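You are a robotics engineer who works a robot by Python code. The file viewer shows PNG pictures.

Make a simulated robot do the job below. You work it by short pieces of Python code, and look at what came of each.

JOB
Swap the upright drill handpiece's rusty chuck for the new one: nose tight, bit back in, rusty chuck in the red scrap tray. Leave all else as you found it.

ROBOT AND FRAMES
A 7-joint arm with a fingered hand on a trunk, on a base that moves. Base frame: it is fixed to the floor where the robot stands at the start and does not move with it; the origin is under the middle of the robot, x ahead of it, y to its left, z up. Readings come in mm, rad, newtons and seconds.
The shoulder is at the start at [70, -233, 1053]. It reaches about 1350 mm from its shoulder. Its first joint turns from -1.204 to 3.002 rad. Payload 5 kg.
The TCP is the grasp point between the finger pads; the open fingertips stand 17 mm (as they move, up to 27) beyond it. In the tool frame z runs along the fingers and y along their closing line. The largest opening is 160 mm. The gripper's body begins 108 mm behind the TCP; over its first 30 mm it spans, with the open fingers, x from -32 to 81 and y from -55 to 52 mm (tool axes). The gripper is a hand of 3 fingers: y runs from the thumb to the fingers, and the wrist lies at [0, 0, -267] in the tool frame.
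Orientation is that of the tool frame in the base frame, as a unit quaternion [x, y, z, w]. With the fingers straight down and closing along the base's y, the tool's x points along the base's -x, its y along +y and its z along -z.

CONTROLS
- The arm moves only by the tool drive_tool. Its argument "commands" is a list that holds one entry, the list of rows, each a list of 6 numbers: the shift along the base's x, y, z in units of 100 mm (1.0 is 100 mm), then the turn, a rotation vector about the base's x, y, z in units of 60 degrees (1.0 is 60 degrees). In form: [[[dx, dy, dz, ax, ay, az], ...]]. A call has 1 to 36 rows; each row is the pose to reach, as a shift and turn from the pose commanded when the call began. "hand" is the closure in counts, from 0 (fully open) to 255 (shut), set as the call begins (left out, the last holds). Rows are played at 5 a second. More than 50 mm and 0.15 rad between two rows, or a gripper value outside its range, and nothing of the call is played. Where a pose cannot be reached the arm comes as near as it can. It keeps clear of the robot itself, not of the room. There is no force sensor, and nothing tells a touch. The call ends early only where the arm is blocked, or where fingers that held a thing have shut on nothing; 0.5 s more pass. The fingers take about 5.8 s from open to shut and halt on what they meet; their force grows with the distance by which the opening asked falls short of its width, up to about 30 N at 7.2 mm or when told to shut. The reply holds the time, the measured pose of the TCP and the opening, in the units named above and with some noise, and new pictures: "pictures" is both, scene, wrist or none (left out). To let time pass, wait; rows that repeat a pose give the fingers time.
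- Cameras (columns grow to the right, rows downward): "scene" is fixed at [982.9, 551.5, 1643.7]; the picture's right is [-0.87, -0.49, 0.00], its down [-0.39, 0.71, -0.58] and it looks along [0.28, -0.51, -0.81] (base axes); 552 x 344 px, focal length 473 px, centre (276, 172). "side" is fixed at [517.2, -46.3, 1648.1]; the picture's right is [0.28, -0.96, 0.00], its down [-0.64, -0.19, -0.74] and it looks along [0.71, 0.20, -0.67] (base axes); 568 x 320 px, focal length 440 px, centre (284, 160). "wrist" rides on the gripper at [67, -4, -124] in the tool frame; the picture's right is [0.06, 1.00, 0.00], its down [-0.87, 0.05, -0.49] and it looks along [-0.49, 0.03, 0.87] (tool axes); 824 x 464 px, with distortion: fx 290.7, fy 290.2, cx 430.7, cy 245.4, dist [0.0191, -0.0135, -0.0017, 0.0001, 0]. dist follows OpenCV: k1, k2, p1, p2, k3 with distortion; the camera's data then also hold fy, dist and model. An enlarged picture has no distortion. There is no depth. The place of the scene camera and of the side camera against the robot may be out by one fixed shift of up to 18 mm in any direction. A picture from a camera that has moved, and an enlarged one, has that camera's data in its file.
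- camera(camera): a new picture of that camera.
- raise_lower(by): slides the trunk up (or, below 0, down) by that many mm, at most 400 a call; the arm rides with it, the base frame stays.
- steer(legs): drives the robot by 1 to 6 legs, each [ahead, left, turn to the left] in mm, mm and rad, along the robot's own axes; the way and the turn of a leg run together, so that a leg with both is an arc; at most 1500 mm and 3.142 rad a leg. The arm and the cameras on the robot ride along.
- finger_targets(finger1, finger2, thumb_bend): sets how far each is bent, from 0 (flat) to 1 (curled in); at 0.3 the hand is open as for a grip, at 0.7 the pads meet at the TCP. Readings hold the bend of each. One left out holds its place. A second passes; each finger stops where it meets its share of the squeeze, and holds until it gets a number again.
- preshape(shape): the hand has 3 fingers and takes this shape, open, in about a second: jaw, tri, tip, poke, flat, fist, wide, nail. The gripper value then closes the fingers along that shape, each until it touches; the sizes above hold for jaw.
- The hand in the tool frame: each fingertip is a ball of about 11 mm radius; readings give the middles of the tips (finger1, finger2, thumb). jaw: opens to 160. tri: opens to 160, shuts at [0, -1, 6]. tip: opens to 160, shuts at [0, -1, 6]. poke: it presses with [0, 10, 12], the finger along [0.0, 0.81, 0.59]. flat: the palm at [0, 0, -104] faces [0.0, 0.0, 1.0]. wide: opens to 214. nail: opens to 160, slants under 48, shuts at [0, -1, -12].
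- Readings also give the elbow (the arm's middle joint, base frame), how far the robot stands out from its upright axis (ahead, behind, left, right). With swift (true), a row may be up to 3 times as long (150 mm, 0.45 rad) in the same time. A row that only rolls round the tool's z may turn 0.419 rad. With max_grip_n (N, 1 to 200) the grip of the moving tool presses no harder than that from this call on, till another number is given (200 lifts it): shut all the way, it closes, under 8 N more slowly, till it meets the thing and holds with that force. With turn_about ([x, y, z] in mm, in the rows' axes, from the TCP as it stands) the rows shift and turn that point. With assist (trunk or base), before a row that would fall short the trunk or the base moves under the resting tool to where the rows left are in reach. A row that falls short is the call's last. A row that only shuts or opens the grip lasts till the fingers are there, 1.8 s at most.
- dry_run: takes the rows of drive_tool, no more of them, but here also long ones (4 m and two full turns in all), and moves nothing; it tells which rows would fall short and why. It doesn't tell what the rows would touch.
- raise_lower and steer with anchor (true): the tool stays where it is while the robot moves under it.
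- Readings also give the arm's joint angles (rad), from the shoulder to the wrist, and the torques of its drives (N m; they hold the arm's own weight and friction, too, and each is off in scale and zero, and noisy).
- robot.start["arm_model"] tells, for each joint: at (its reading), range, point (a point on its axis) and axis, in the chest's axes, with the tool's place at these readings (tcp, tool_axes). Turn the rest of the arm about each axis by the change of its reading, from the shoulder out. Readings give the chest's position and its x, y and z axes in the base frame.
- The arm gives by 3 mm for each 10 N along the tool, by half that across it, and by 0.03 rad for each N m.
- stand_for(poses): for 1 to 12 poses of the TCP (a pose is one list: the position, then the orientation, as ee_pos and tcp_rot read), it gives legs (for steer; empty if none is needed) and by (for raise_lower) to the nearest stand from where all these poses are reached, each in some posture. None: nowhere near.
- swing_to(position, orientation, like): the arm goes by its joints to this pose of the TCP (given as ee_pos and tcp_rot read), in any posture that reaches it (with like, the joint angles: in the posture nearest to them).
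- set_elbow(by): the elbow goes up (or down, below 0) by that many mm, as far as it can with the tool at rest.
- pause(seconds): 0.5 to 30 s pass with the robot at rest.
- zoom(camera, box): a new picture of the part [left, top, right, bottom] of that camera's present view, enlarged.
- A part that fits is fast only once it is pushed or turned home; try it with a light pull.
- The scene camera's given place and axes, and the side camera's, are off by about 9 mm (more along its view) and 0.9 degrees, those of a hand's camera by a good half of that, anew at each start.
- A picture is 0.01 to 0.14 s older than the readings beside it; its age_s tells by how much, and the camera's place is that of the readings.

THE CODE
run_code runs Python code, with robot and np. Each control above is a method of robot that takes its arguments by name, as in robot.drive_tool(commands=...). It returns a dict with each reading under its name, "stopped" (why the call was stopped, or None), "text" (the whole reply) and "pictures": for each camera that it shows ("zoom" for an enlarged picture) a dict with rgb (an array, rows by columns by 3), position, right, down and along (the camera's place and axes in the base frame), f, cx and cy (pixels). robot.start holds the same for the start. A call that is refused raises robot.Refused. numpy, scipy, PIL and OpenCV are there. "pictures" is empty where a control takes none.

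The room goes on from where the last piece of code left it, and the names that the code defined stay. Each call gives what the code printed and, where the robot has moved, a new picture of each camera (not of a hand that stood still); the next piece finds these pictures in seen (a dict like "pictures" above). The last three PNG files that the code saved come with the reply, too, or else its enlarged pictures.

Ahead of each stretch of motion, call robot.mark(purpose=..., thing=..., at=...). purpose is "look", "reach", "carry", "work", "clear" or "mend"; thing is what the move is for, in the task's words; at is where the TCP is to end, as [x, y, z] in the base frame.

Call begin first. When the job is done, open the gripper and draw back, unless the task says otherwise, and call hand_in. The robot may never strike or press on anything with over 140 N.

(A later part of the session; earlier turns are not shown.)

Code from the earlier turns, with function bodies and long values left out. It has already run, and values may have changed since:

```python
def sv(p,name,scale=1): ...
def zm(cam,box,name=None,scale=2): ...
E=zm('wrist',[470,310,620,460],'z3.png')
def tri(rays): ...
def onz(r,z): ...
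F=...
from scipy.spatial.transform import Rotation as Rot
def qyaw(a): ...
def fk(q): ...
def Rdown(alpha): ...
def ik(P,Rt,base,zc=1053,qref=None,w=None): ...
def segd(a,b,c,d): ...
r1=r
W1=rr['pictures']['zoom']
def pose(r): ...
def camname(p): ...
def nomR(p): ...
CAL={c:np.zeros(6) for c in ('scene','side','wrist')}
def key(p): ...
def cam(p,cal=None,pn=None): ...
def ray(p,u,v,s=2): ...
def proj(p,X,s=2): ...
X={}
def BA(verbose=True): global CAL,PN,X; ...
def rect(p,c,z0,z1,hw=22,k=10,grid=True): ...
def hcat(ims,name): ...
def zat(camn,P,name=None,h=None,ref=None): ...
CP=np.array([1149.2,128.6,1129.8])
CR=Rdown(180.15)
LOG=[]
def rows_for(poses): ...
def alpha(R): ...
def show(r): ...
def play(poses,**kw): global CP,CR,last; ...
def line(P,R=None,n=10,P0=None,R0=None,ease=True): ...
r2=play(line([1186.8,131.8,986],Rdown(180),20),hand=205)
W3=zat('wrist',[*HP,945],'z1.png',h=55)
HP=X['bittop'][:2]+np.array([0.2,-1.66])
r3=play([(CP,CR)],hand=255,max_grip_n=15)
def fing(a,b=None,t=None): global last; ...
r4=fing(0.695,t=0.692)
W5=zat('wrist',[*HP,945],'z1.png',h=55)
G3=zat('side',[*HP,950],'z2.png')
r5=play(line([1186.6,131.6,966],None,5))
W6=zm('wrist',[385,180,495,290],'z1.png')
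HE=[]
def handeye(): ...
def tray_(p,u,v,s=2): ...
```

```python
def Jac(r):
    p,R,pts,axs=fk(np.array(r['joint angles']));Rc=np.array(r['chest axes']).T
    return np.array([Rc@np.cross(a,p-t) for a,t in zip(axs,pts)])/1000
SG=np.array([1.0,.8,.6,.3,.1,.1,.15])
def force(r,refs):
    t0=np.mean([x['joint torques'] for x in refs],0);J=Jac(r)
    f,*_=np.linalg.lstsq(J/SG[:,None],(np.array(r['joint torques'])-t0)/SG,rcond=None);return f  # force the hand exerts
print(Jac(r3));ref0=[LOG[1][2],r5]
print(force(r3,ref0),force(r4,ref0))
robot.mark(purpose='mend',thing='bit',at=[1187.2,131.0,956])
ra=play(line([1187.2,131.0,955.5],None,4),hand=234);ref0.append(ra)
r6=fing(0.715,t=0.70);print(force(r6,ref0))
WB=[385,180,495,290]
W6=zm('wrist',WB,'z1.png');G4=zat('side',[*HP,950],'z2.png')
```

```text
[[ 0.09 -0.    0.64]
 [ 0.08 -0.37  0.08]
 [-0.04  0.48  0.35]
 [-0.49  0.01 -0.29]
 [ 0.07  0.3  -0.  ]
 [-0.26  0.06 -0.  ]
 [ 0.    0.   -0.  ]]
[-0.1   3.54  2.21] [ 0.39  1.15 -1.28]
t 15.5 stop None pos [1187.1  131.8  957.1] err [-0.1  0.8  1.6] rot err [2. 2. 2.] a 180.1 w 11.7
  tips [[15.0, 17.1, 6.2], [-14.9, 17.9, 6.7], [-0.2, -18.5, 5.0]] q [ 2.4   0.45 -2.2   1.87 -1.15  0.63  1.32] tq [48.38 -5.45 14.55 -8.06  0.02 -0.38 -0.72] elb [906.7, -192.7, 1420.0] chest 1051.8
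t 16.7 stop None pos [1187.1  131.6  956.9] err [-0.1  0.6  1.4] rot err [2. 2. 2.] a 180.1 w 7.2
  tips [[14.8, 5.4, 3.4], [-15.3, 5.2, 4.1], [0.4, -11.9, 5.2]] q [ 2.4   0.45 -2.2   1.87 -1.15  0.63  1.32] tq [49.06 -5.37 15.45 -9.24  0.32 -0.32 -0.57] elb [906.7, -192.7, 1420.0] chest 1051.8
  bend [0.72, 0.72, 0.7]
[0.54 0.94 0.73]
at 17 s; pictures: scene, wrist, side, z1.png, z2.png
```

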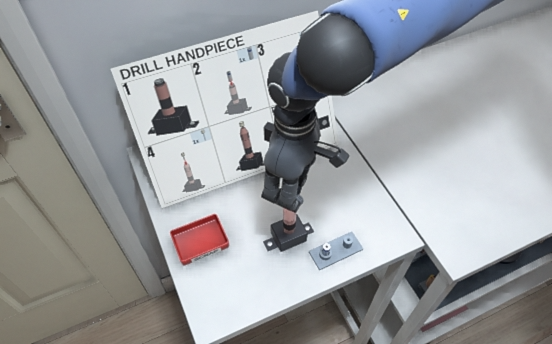

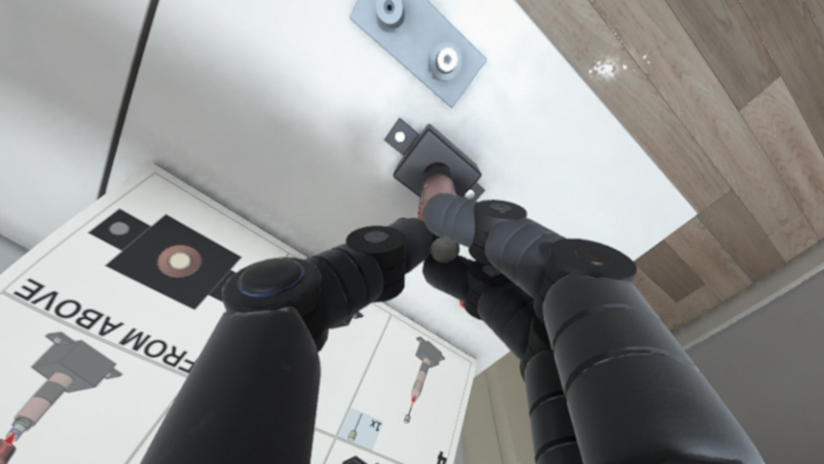

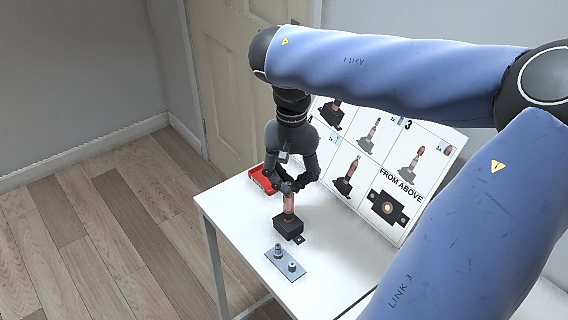

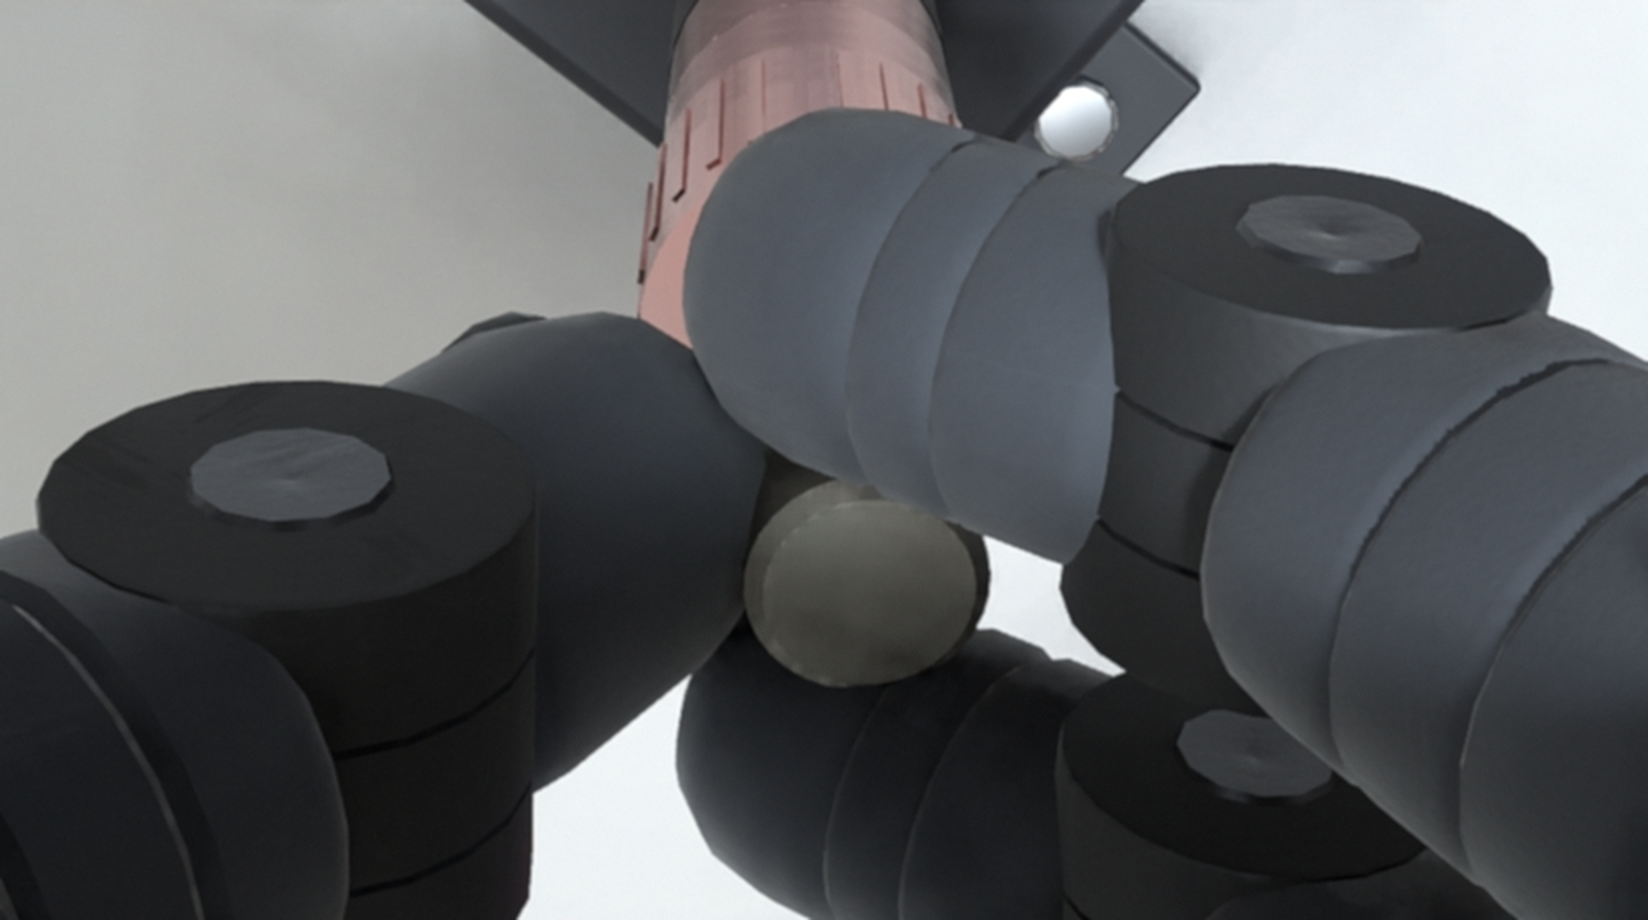

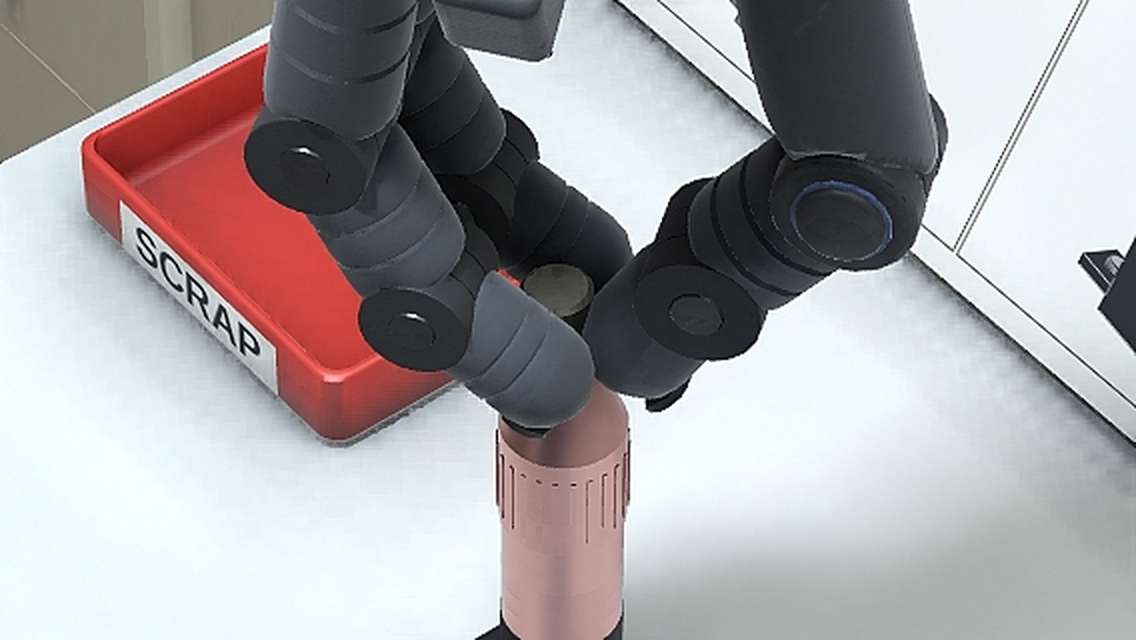

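```python
robot.mark(purpose='work',thing='bit',at=[1187.2,130.6,1000])
r7=play(line([1187.2,130.8,964],None,5));print(force(r7,ref0))
W7=zm('wrist',WB,'z1.png');G5=zat('side',[*HP,950],'z2.png')
```

```text
t 18.1 stop None pos [1186.8  130.5  964.3] err [-0.4 -0.3  0.3] rot err [2. 2. 2.] a 180.1 w 7.2
  tips [[14.8, 5.4, 3.4], [-15.8, 6.3, 3.6], [-0.4, -11.0, 3.5]] q [ 2.41  0.45 -2.19  1.87 -1.16  0.64  1.32] tq [50.57 -4.7  15.38 -8.78  0.14 -0.25 -0.55] elb [901.5, -193.9, 1422.2] chest 1051.8
[-0.05  0.43  1.11]
at 18 s; pictures: scene, wrist, side, z1.png, z2.png
```

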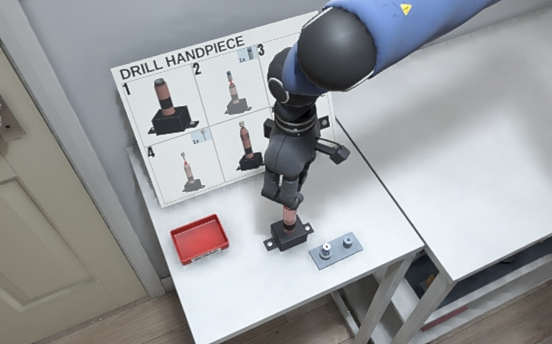

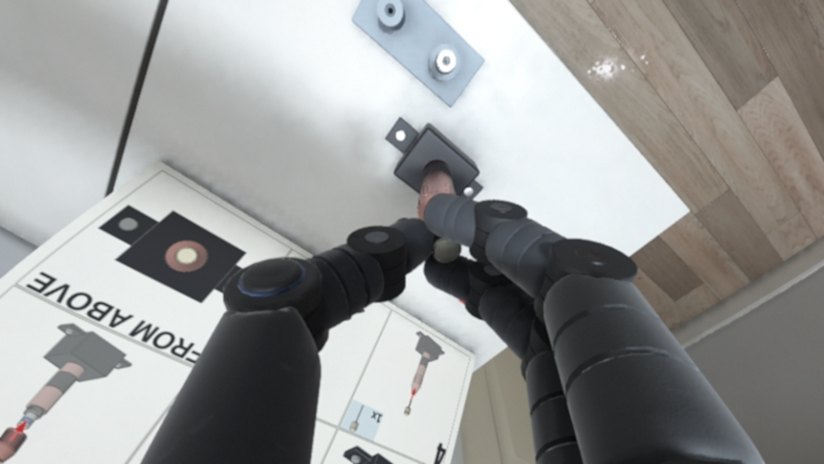

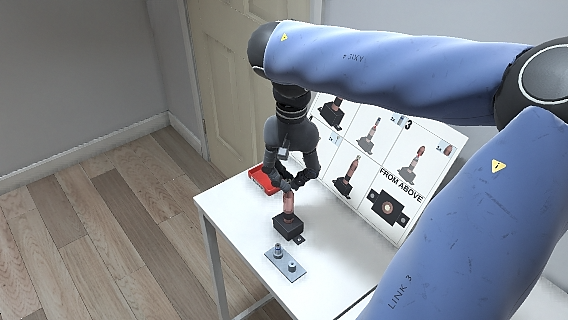

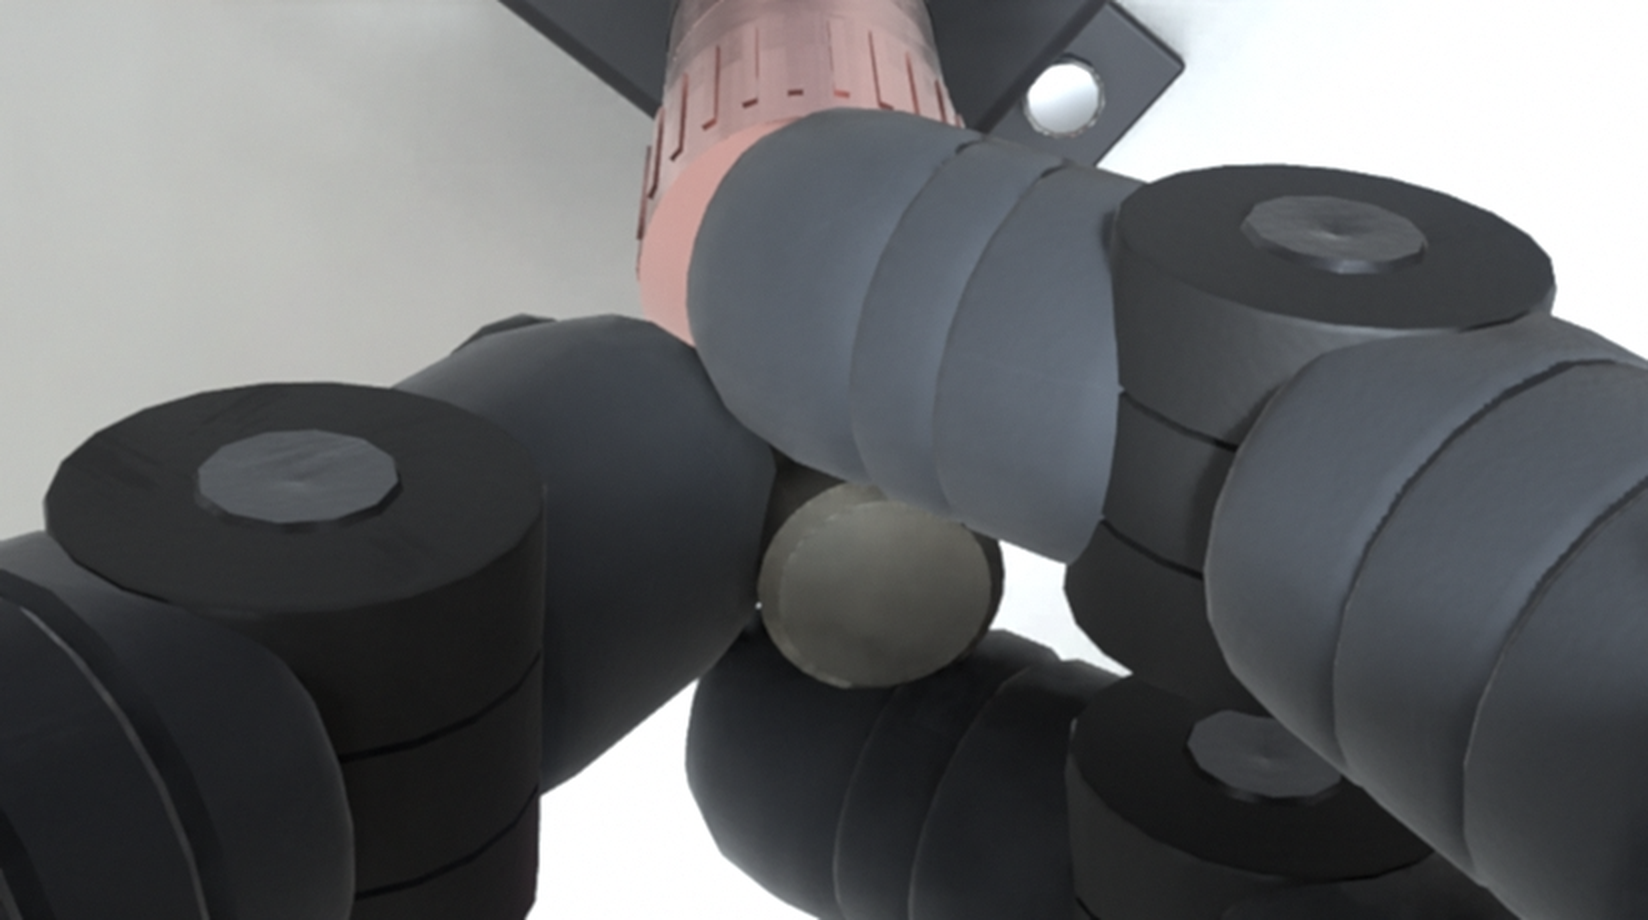

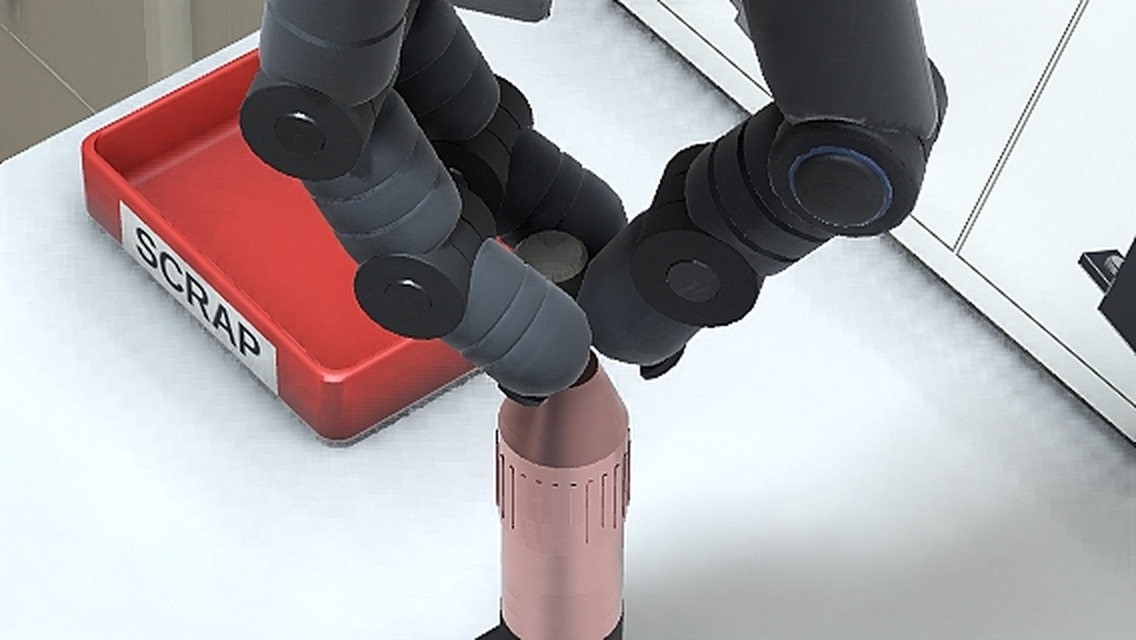

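```python
r8=play(line([1187.2,129.3,994],None,8));print(force(r8,ref0))
W8=zm('wrist',WB,'z1.png');G6=zat('side',[*HP,965],'z2.png');A3=zat('scene',[*HP,960],'z3.png')
```

```text
t 20.0 stop None pos [1185.3  131.6  994.3] err [-1.9  2.3  0.3] rot err [2. 2. 2.] a 180.1 w 7.2
  tips [[14.8, 5.4, 3.4], [-15.8, 6.3, 3.6], [-0.4, -11.0, 3.5]] q [ 2.44  0.44 -2.19  1.84 -1.18  0.69  1.29] tq [48.   -4.25 14.85 -8.76 -0.21  0.03 -0.52] elb [888.5, -192.7, 1439.8] chest 1052.9
[-1.03 -0.46  0.91]
at 20 s; pictures: scene, wrist, side, z1.png, z2.png, z3.png
```

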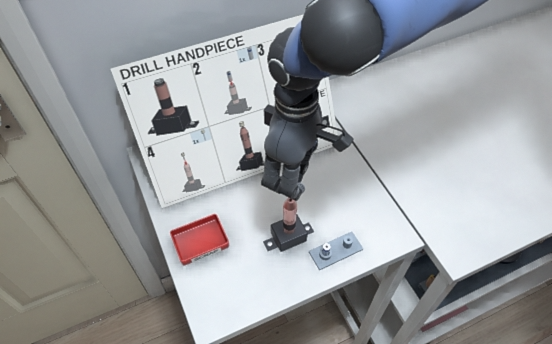

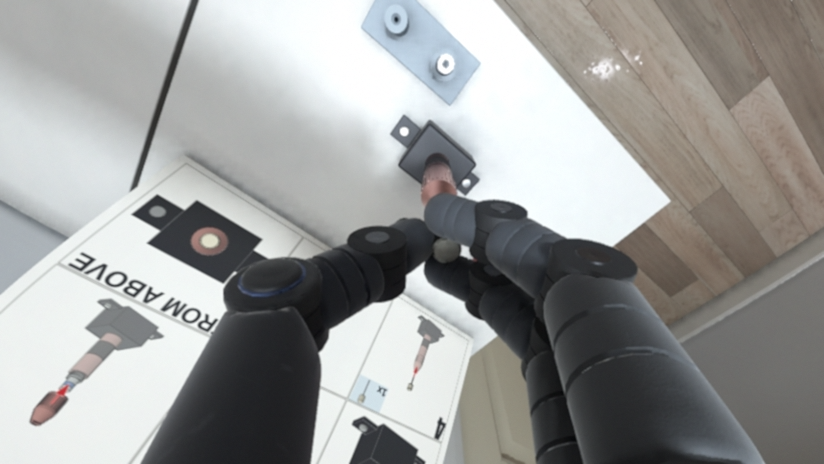

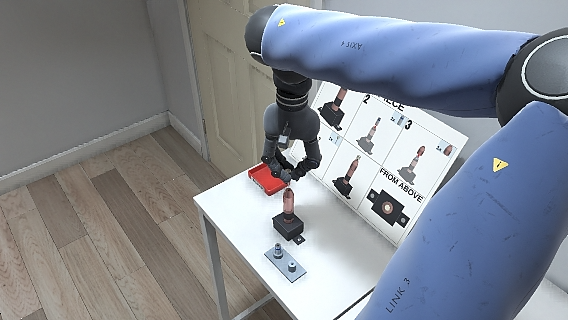

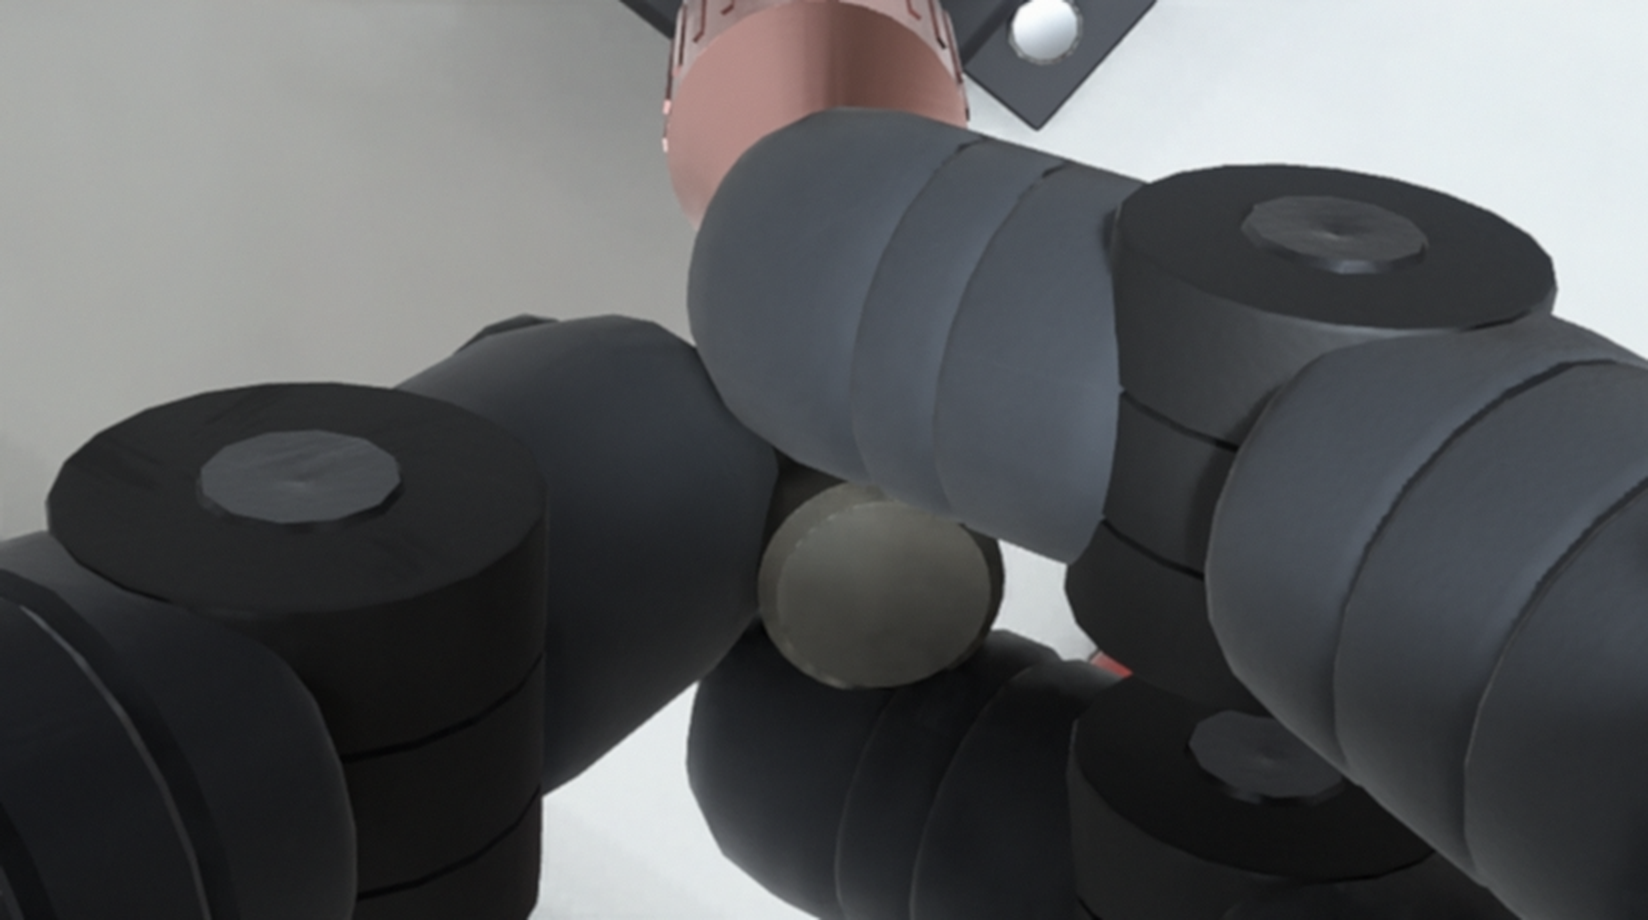

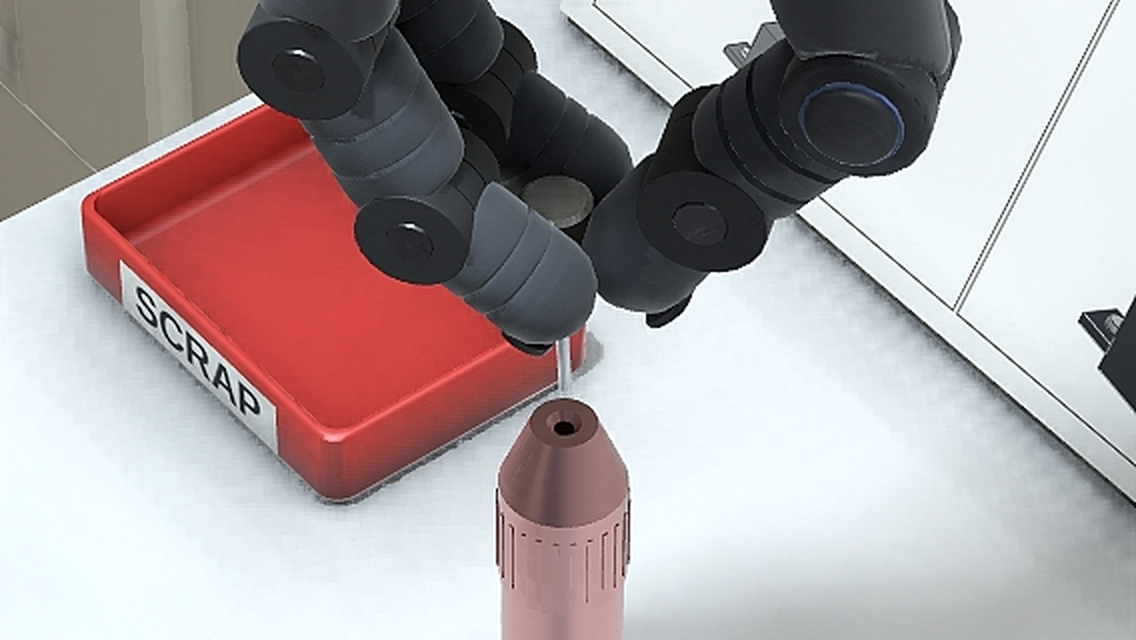

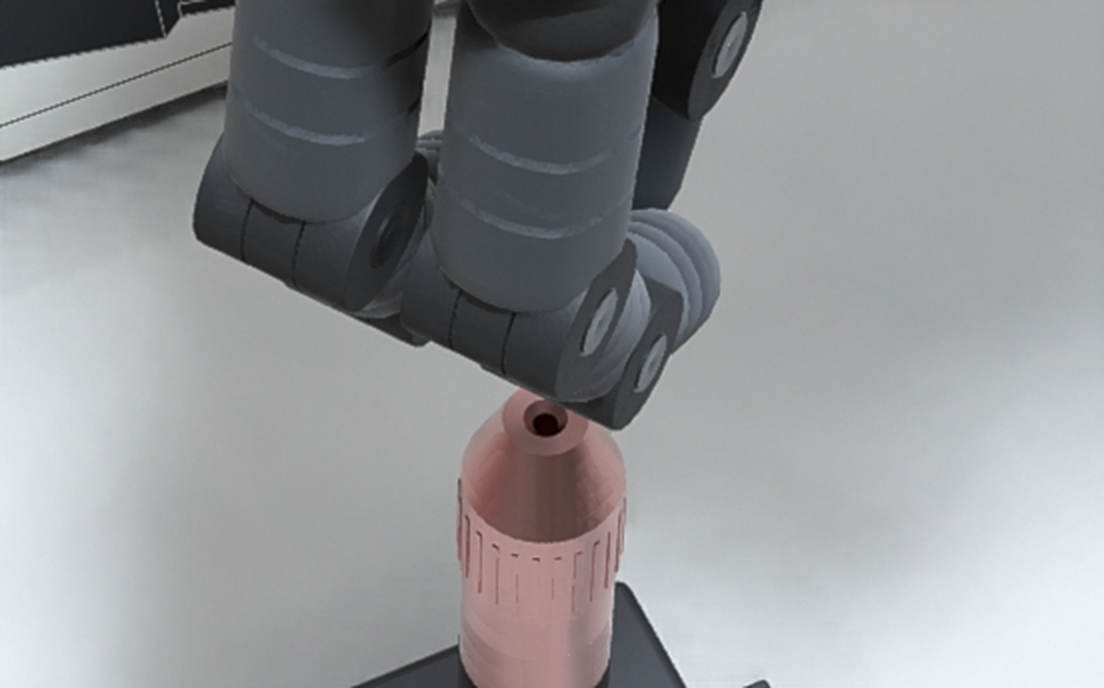

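```python
F['nosetop']=[(G6,564,422),(A3,545,417)]
print(tri([ray(*a) for a in F['nosetop']]))
W8b=zm('wrist',[330,0,540,205])
print('tip',tri([ray(G6,565,392),(np.r_[HP,0],np.array([0,0,1.]))]))
ST=X['standtop'].copy();off=CP[:2]-HP;print(off,HP)
def bez(pts,n,R=None,a0=0,a1=1):
    from math import comb
    pts=[CP.copy()]+[np.array(p,float) for p in pts];m=len(pts)-1;out=[]
    rv=np.zeros(3) if R is None else (Rot.from_matrix(R@CR.T).as_rotvec() if np.ndim(R) else np.array([0,0,np.radians(R)]))
    for i in range(1,n+1):
        u=i/n;s=u*u*(3-2*u);w=np.clip((u-a0)/(a1-a0),0,1);w=.5*w+.5*w*w*(3-2*w)
        out.append((sum(comb(m,k)*s**k*(1-s)**(m-k)*p for k,p in enumerate(pts)),Rot.from_rotvec(rv*w).as_matrix()@CR))
    return out
tg=np.r_[ST[:2]+off,ST[2]+47.7+10]
robot.mark(purpose='carry',thing='bit',at=[tg[0],tg[1],855])
r9=play(bez([CP+[-25,-9,12],[tg[0],tg[1],1005],[tg[0],tg[1],940],tg],15))
W9=zm('wrist',[330,95,540,290],'z2.png');G7=zat('side',ST+[0,0,15],'z3.png');sv(W8b,'z1.png',2)
```

```text
(array([1186.79,  133.99,  938.68]), array([0.05, 0.05]))
tip (array([1186.72,  133.8 ,  946.97]), array([0.02, 0.02]))
[ 0.48 -4.48] [1186.72  133.78]
t 23.3 stop None pos [1075.7   90.7  883.4] err [-1.02  1.8   0.62] rot err [2. 2. 2.] a 180.1 w 7.1
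  tips [[14.8, 5.4, 3.4], [-15.8, 6.3, 3.6], [-0.4, -11.0, 3.5]] q [ 2.4   0.6  -2.19  2.19 -1.1   0.47  1.49] tq [ 44.95 -10.42  14.34  -7.1    0.03  -0.2   -0.46] elb [880.6, -272.3, 1391.6] chest 1052.0
at 23 s; pictures: scene, wrist, side, z2.png, z3.png, z1.png
```

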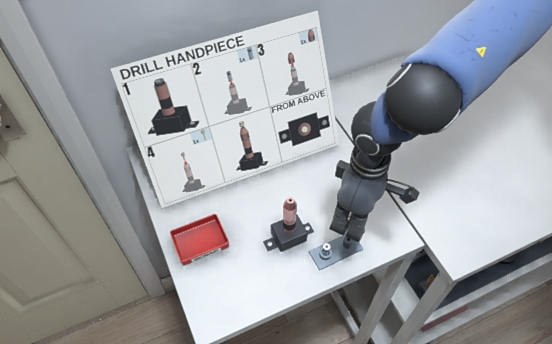

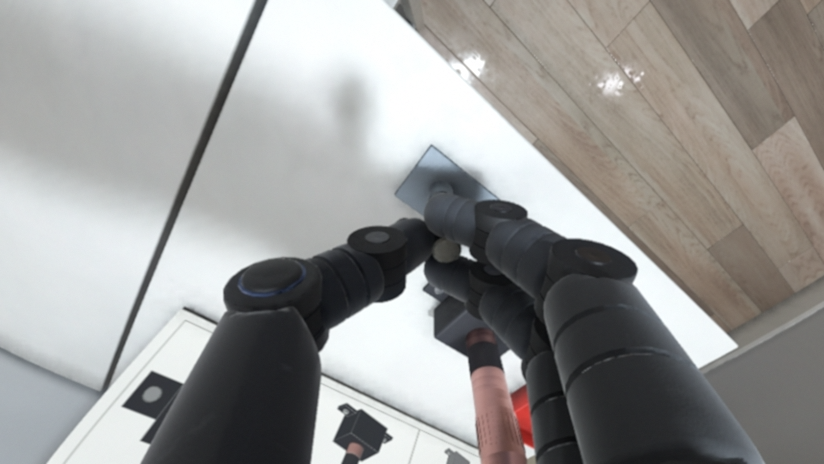

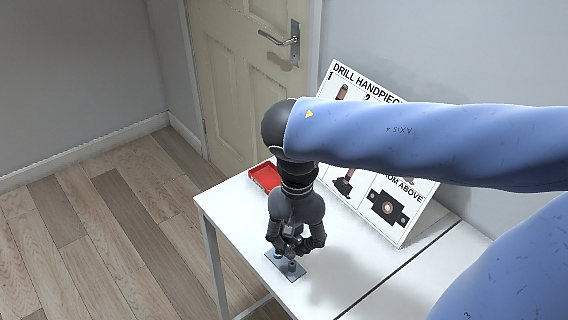

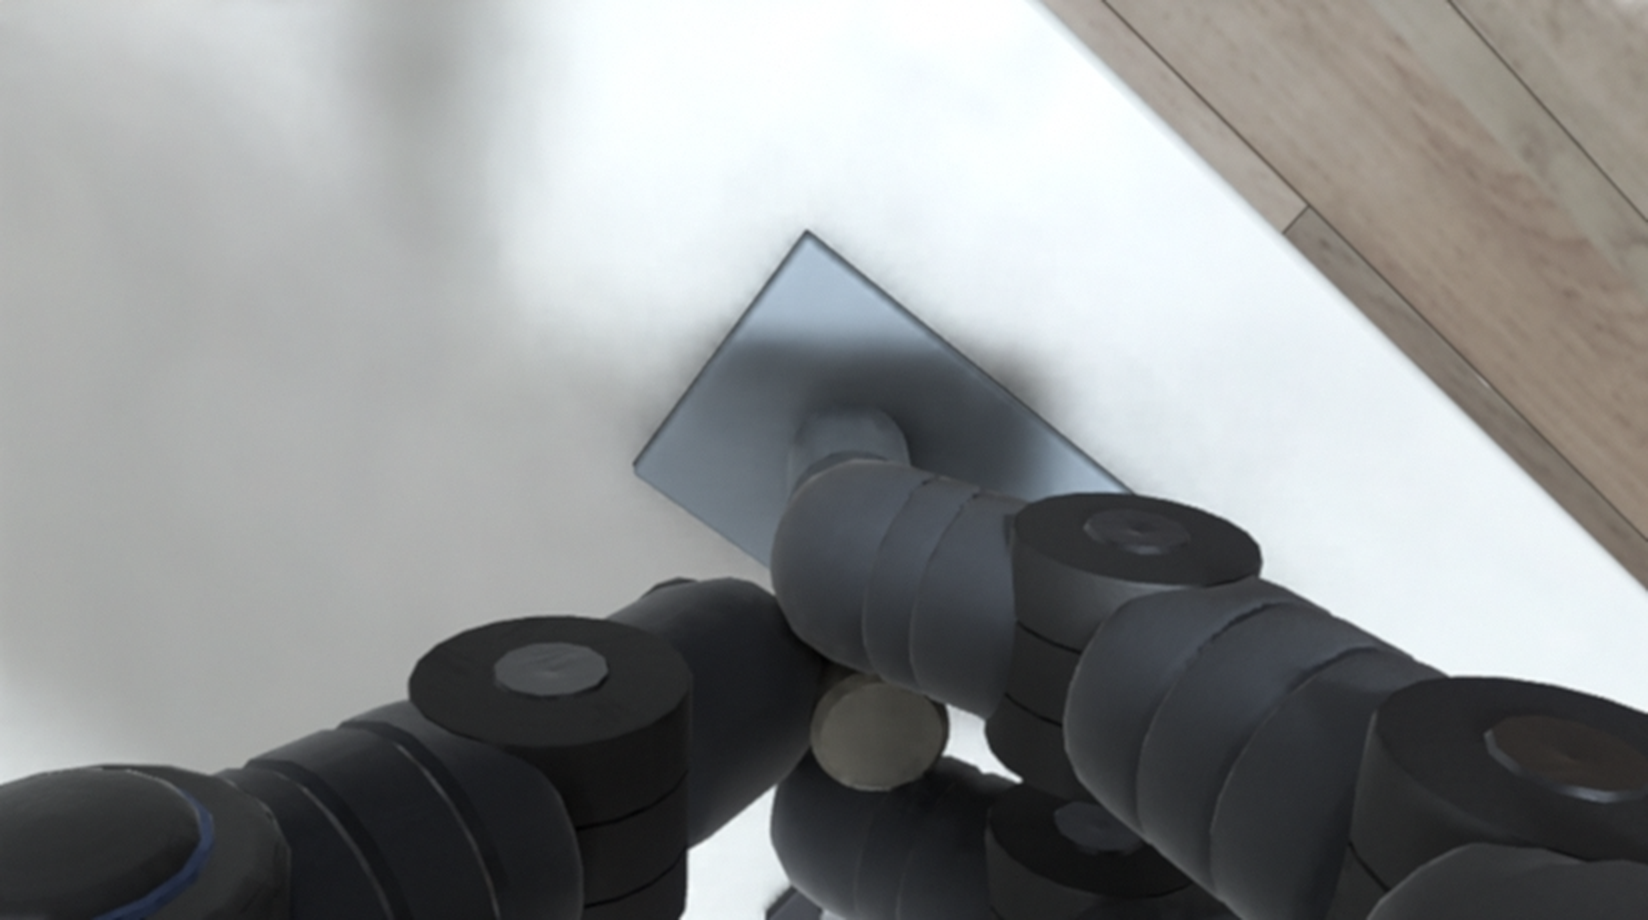

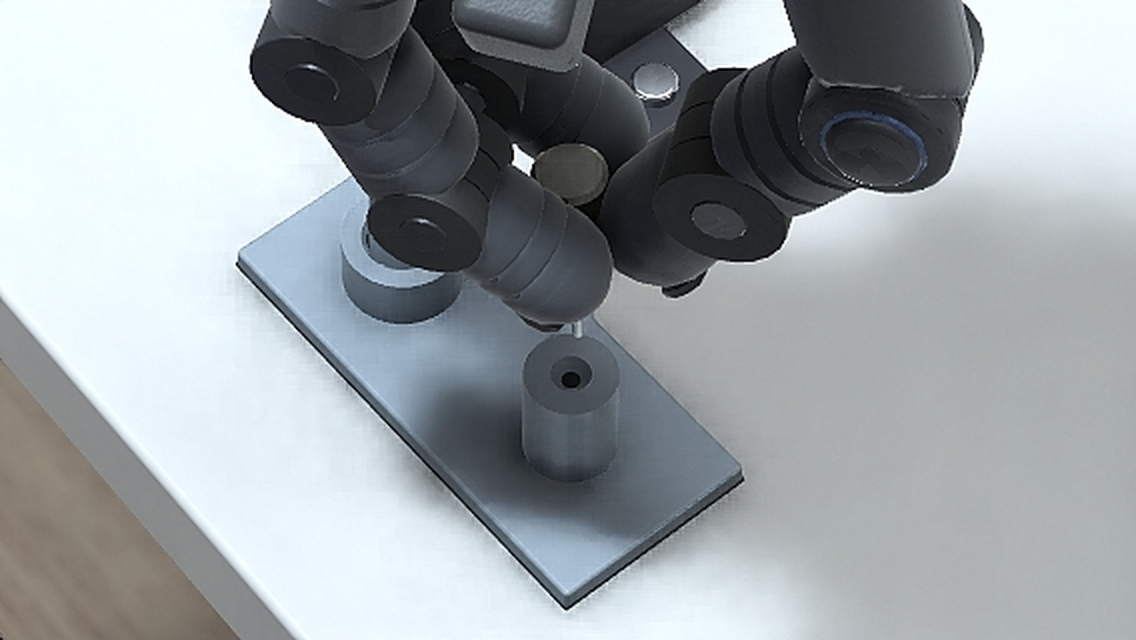

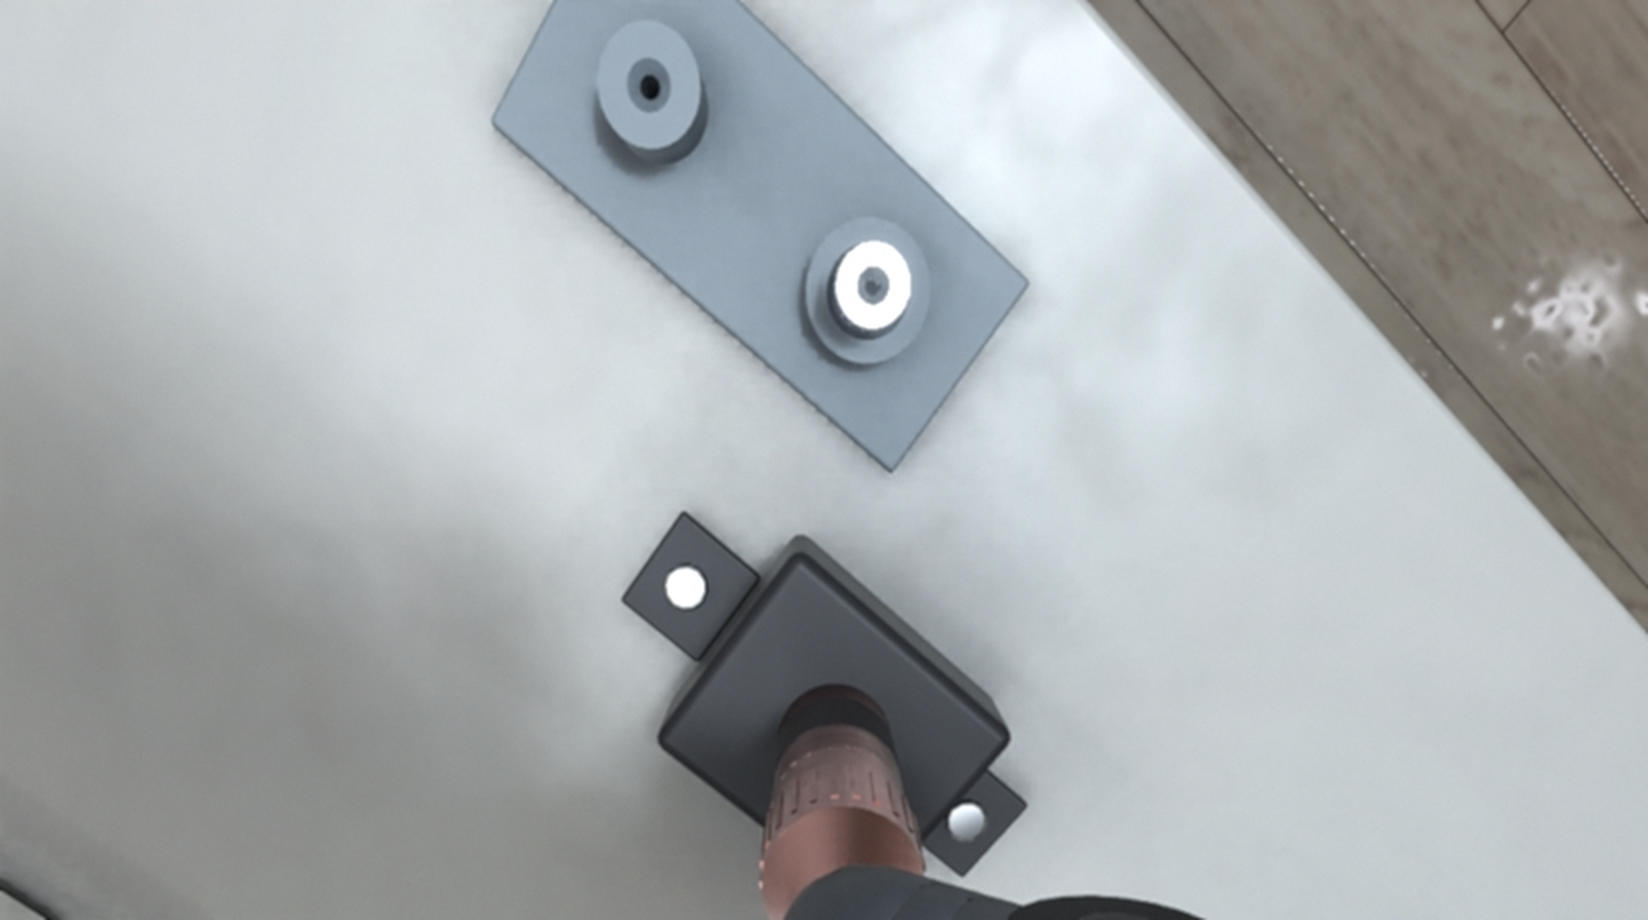

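```python
for k,uv in {'standtop':(649,84),'chucktop':(873,285),'plateA':(492,123),'plateC':(1029,283),'plateD':(891,472),'bolt':(686,587),'bolt2':(966,822),'tabA':(684,511),'tabB':(621,600),'cuptop':(868,290)}.items(): F[k].append((W8b,*uv))
F['plateB'].append((W9,807,231));F['plateA'].append((W9,633,469))
print(proj(W9,X['plateB']),proj(W9,X['plateA']),proj(G7,X['standtop']))
BA()
print('tip',onz(ray(G7,577,334),X['standtop'][2]+10.7),'head',tri([ray(G7,570,171),ray(W9,883,736)]),'before',tri([ray(G6,556,199),ray(W8,884,594)]))
_=zat('scene',ST+[0,0,15],'z1.png')
```

```text
[807.48 231.67] [634.41 464.56] [571.01 372.73]
cost 40.73945863008819 128 max 1.7602310180473604
scene [ -0.62 -16.9    3.6    0.83  -1.06  -8.17] [2.54 2.36 3.12 3.04 3.42 3.51]
side [ 1.89 -6.49  4.99 -1.03 -1.08 -4.22] [3.6  3.63 2.89 3.87 3.82 2.85]
wrist [ -2.4   -3.77   3.06   3.3  -10.56   0.55] [0.67 0.63 0.96 2.41 2.75 2.92]
(np.float64(616.6), np.float64(-129.4), np.float64(1255.2)) [ 0.42 -0.5   0.03 -0.1  -0.06  2.65]
(np.float64(1010.7), np.float64(86.5), np.float64(1008.5)) [-0.15  0.14 -0.15  0.27  0.36 -0.03]
(np.float64(1082.7), np.float64(124.7), np.float64(1254.0)) [-0.12  0.51  0.26  0.15  0.58 -0.43]
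(np.float64(1118.8), np.float64(127.8), np.float64(1119.7)) [ 0.42 -0.33 -0.15 -1.01 -0.86 -0.06]
(np.float64(1120.2), np.float64(130.2), np.float64(1111.6)) [-0.33 -0.39 -0.18 -0.32  0.28 -0.78]
bittop [1186.42  135.44  956.82] [0.66 0.37 0.92] [0.11 0.13 0.06 0.1  0.04]
chucktop [1104.43  134.73  839.65] [0.74 0.58 1.18] [0.14 0.24 0.22 0.13 0.1  0.04]
standtop [1076.23   93.34  825.47] [0.77 0.63 1.24] [0.14 0.09 0.16 0.09 0.03 0.1 ]
bolt [1161.83   99.3   805.55] [0.9  0.63 1.37] [0.12 0.27 0.49 0.24 0.14 0.21]
plateA [1080.36   60.46  801.9 ] [0.85 0.7  1.32] [0.44 0.17 0.61 0.16 0.13 0.17 0.37]
plateB [1044.4    84.93  801.95] [0.82 0.73 1.33] [0.23 0.19 0.19 0.23 0.19]
plateC [1100.33  167.28  801.88] [0.82 0.7  1.32] [0.3  0.25 0.32 0.19 0.07 0.16]
plateD [1136.43  142.71  801.92] [0.86 0.67 1.33] [0.23 0.05 0.2  0.07]
bolt2 [1210.81  167.76  805.55] [0.99 0.69 1.38] [0.02 0.21 0.1  0.24]
cuptop [1104.25  134.71  814.17] [0.78 0.62 1.3 ] [0.16 0.34 0.26 0.14 0.15]
tabA [1146.82   98.31  802.  ] [0.88 0.64 1.35] [0.26 0.06 0.31 0.18 0.14 0.22]
tabB [1165.78   84.72  801.98] [0.92 0.64 1.36] [0.11 0.18 0.29 0.19 0.17 0.2 ]
nosetop [1186.7   133.99  938.9 ] [0.72 0.42 0.97] [0.03 0.03]
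tip [1077.59   92.73  836.17] head (array([1077.47,   94.91,  885.17]), array([0.11, 0.11])) before (array([1186.02,  135.98,  997.19]), array([0.12, 0.12]))
at 23 s; pictures: z1.png
```

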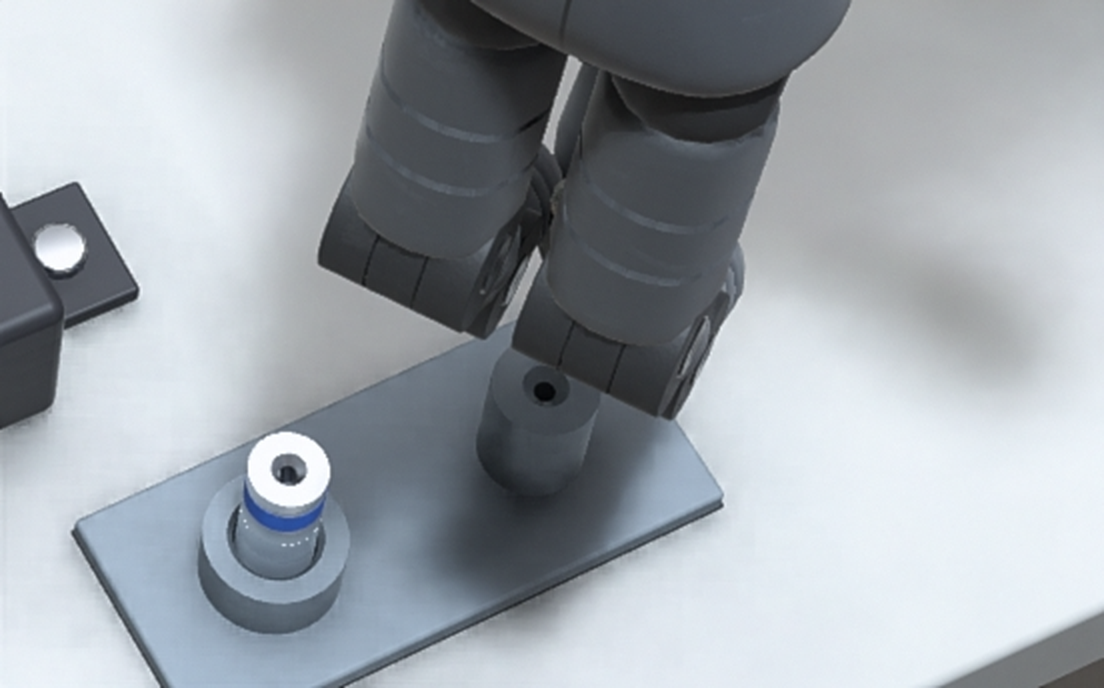

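```python
ST=X['standtop'].copy();HP=X['nosetop'][:2].copy()
P1=CP+[-1.5,0.4,-8];P2=P1+[0,-0.9,-23]
ps=line(P1,None,3,ease=False)+line(P2,None,7,P0=P1,ease=False)
r10=play(ps)
W10=zm('wrist',WB,'z1.png');G8=zat('side',ST+[0,0,15],'z2.png')
```

```text
t 25.9 stop None pos [1072.7   89.   853.1] err [-2.52  0.6   1.32] rot err [2. 2. 2.] a 180.1 w 6.9
  tips [[14.8, 5.4, 3.4], [-15.4, 5.9, 3.2], [0.1, -9.7, 4.2]] q [ 2.36  0.6  -2.21  2.21 -1.08  0.42  1.51] tq [43.23 -9.61 15.22 -4.33 -0.03 -0.04 -0.6 ] elb [895.1, -271.6, 1374.1] chest 1052.0
at 26 s; pictures: scene, wrist, side, z1.png, z2.png
```

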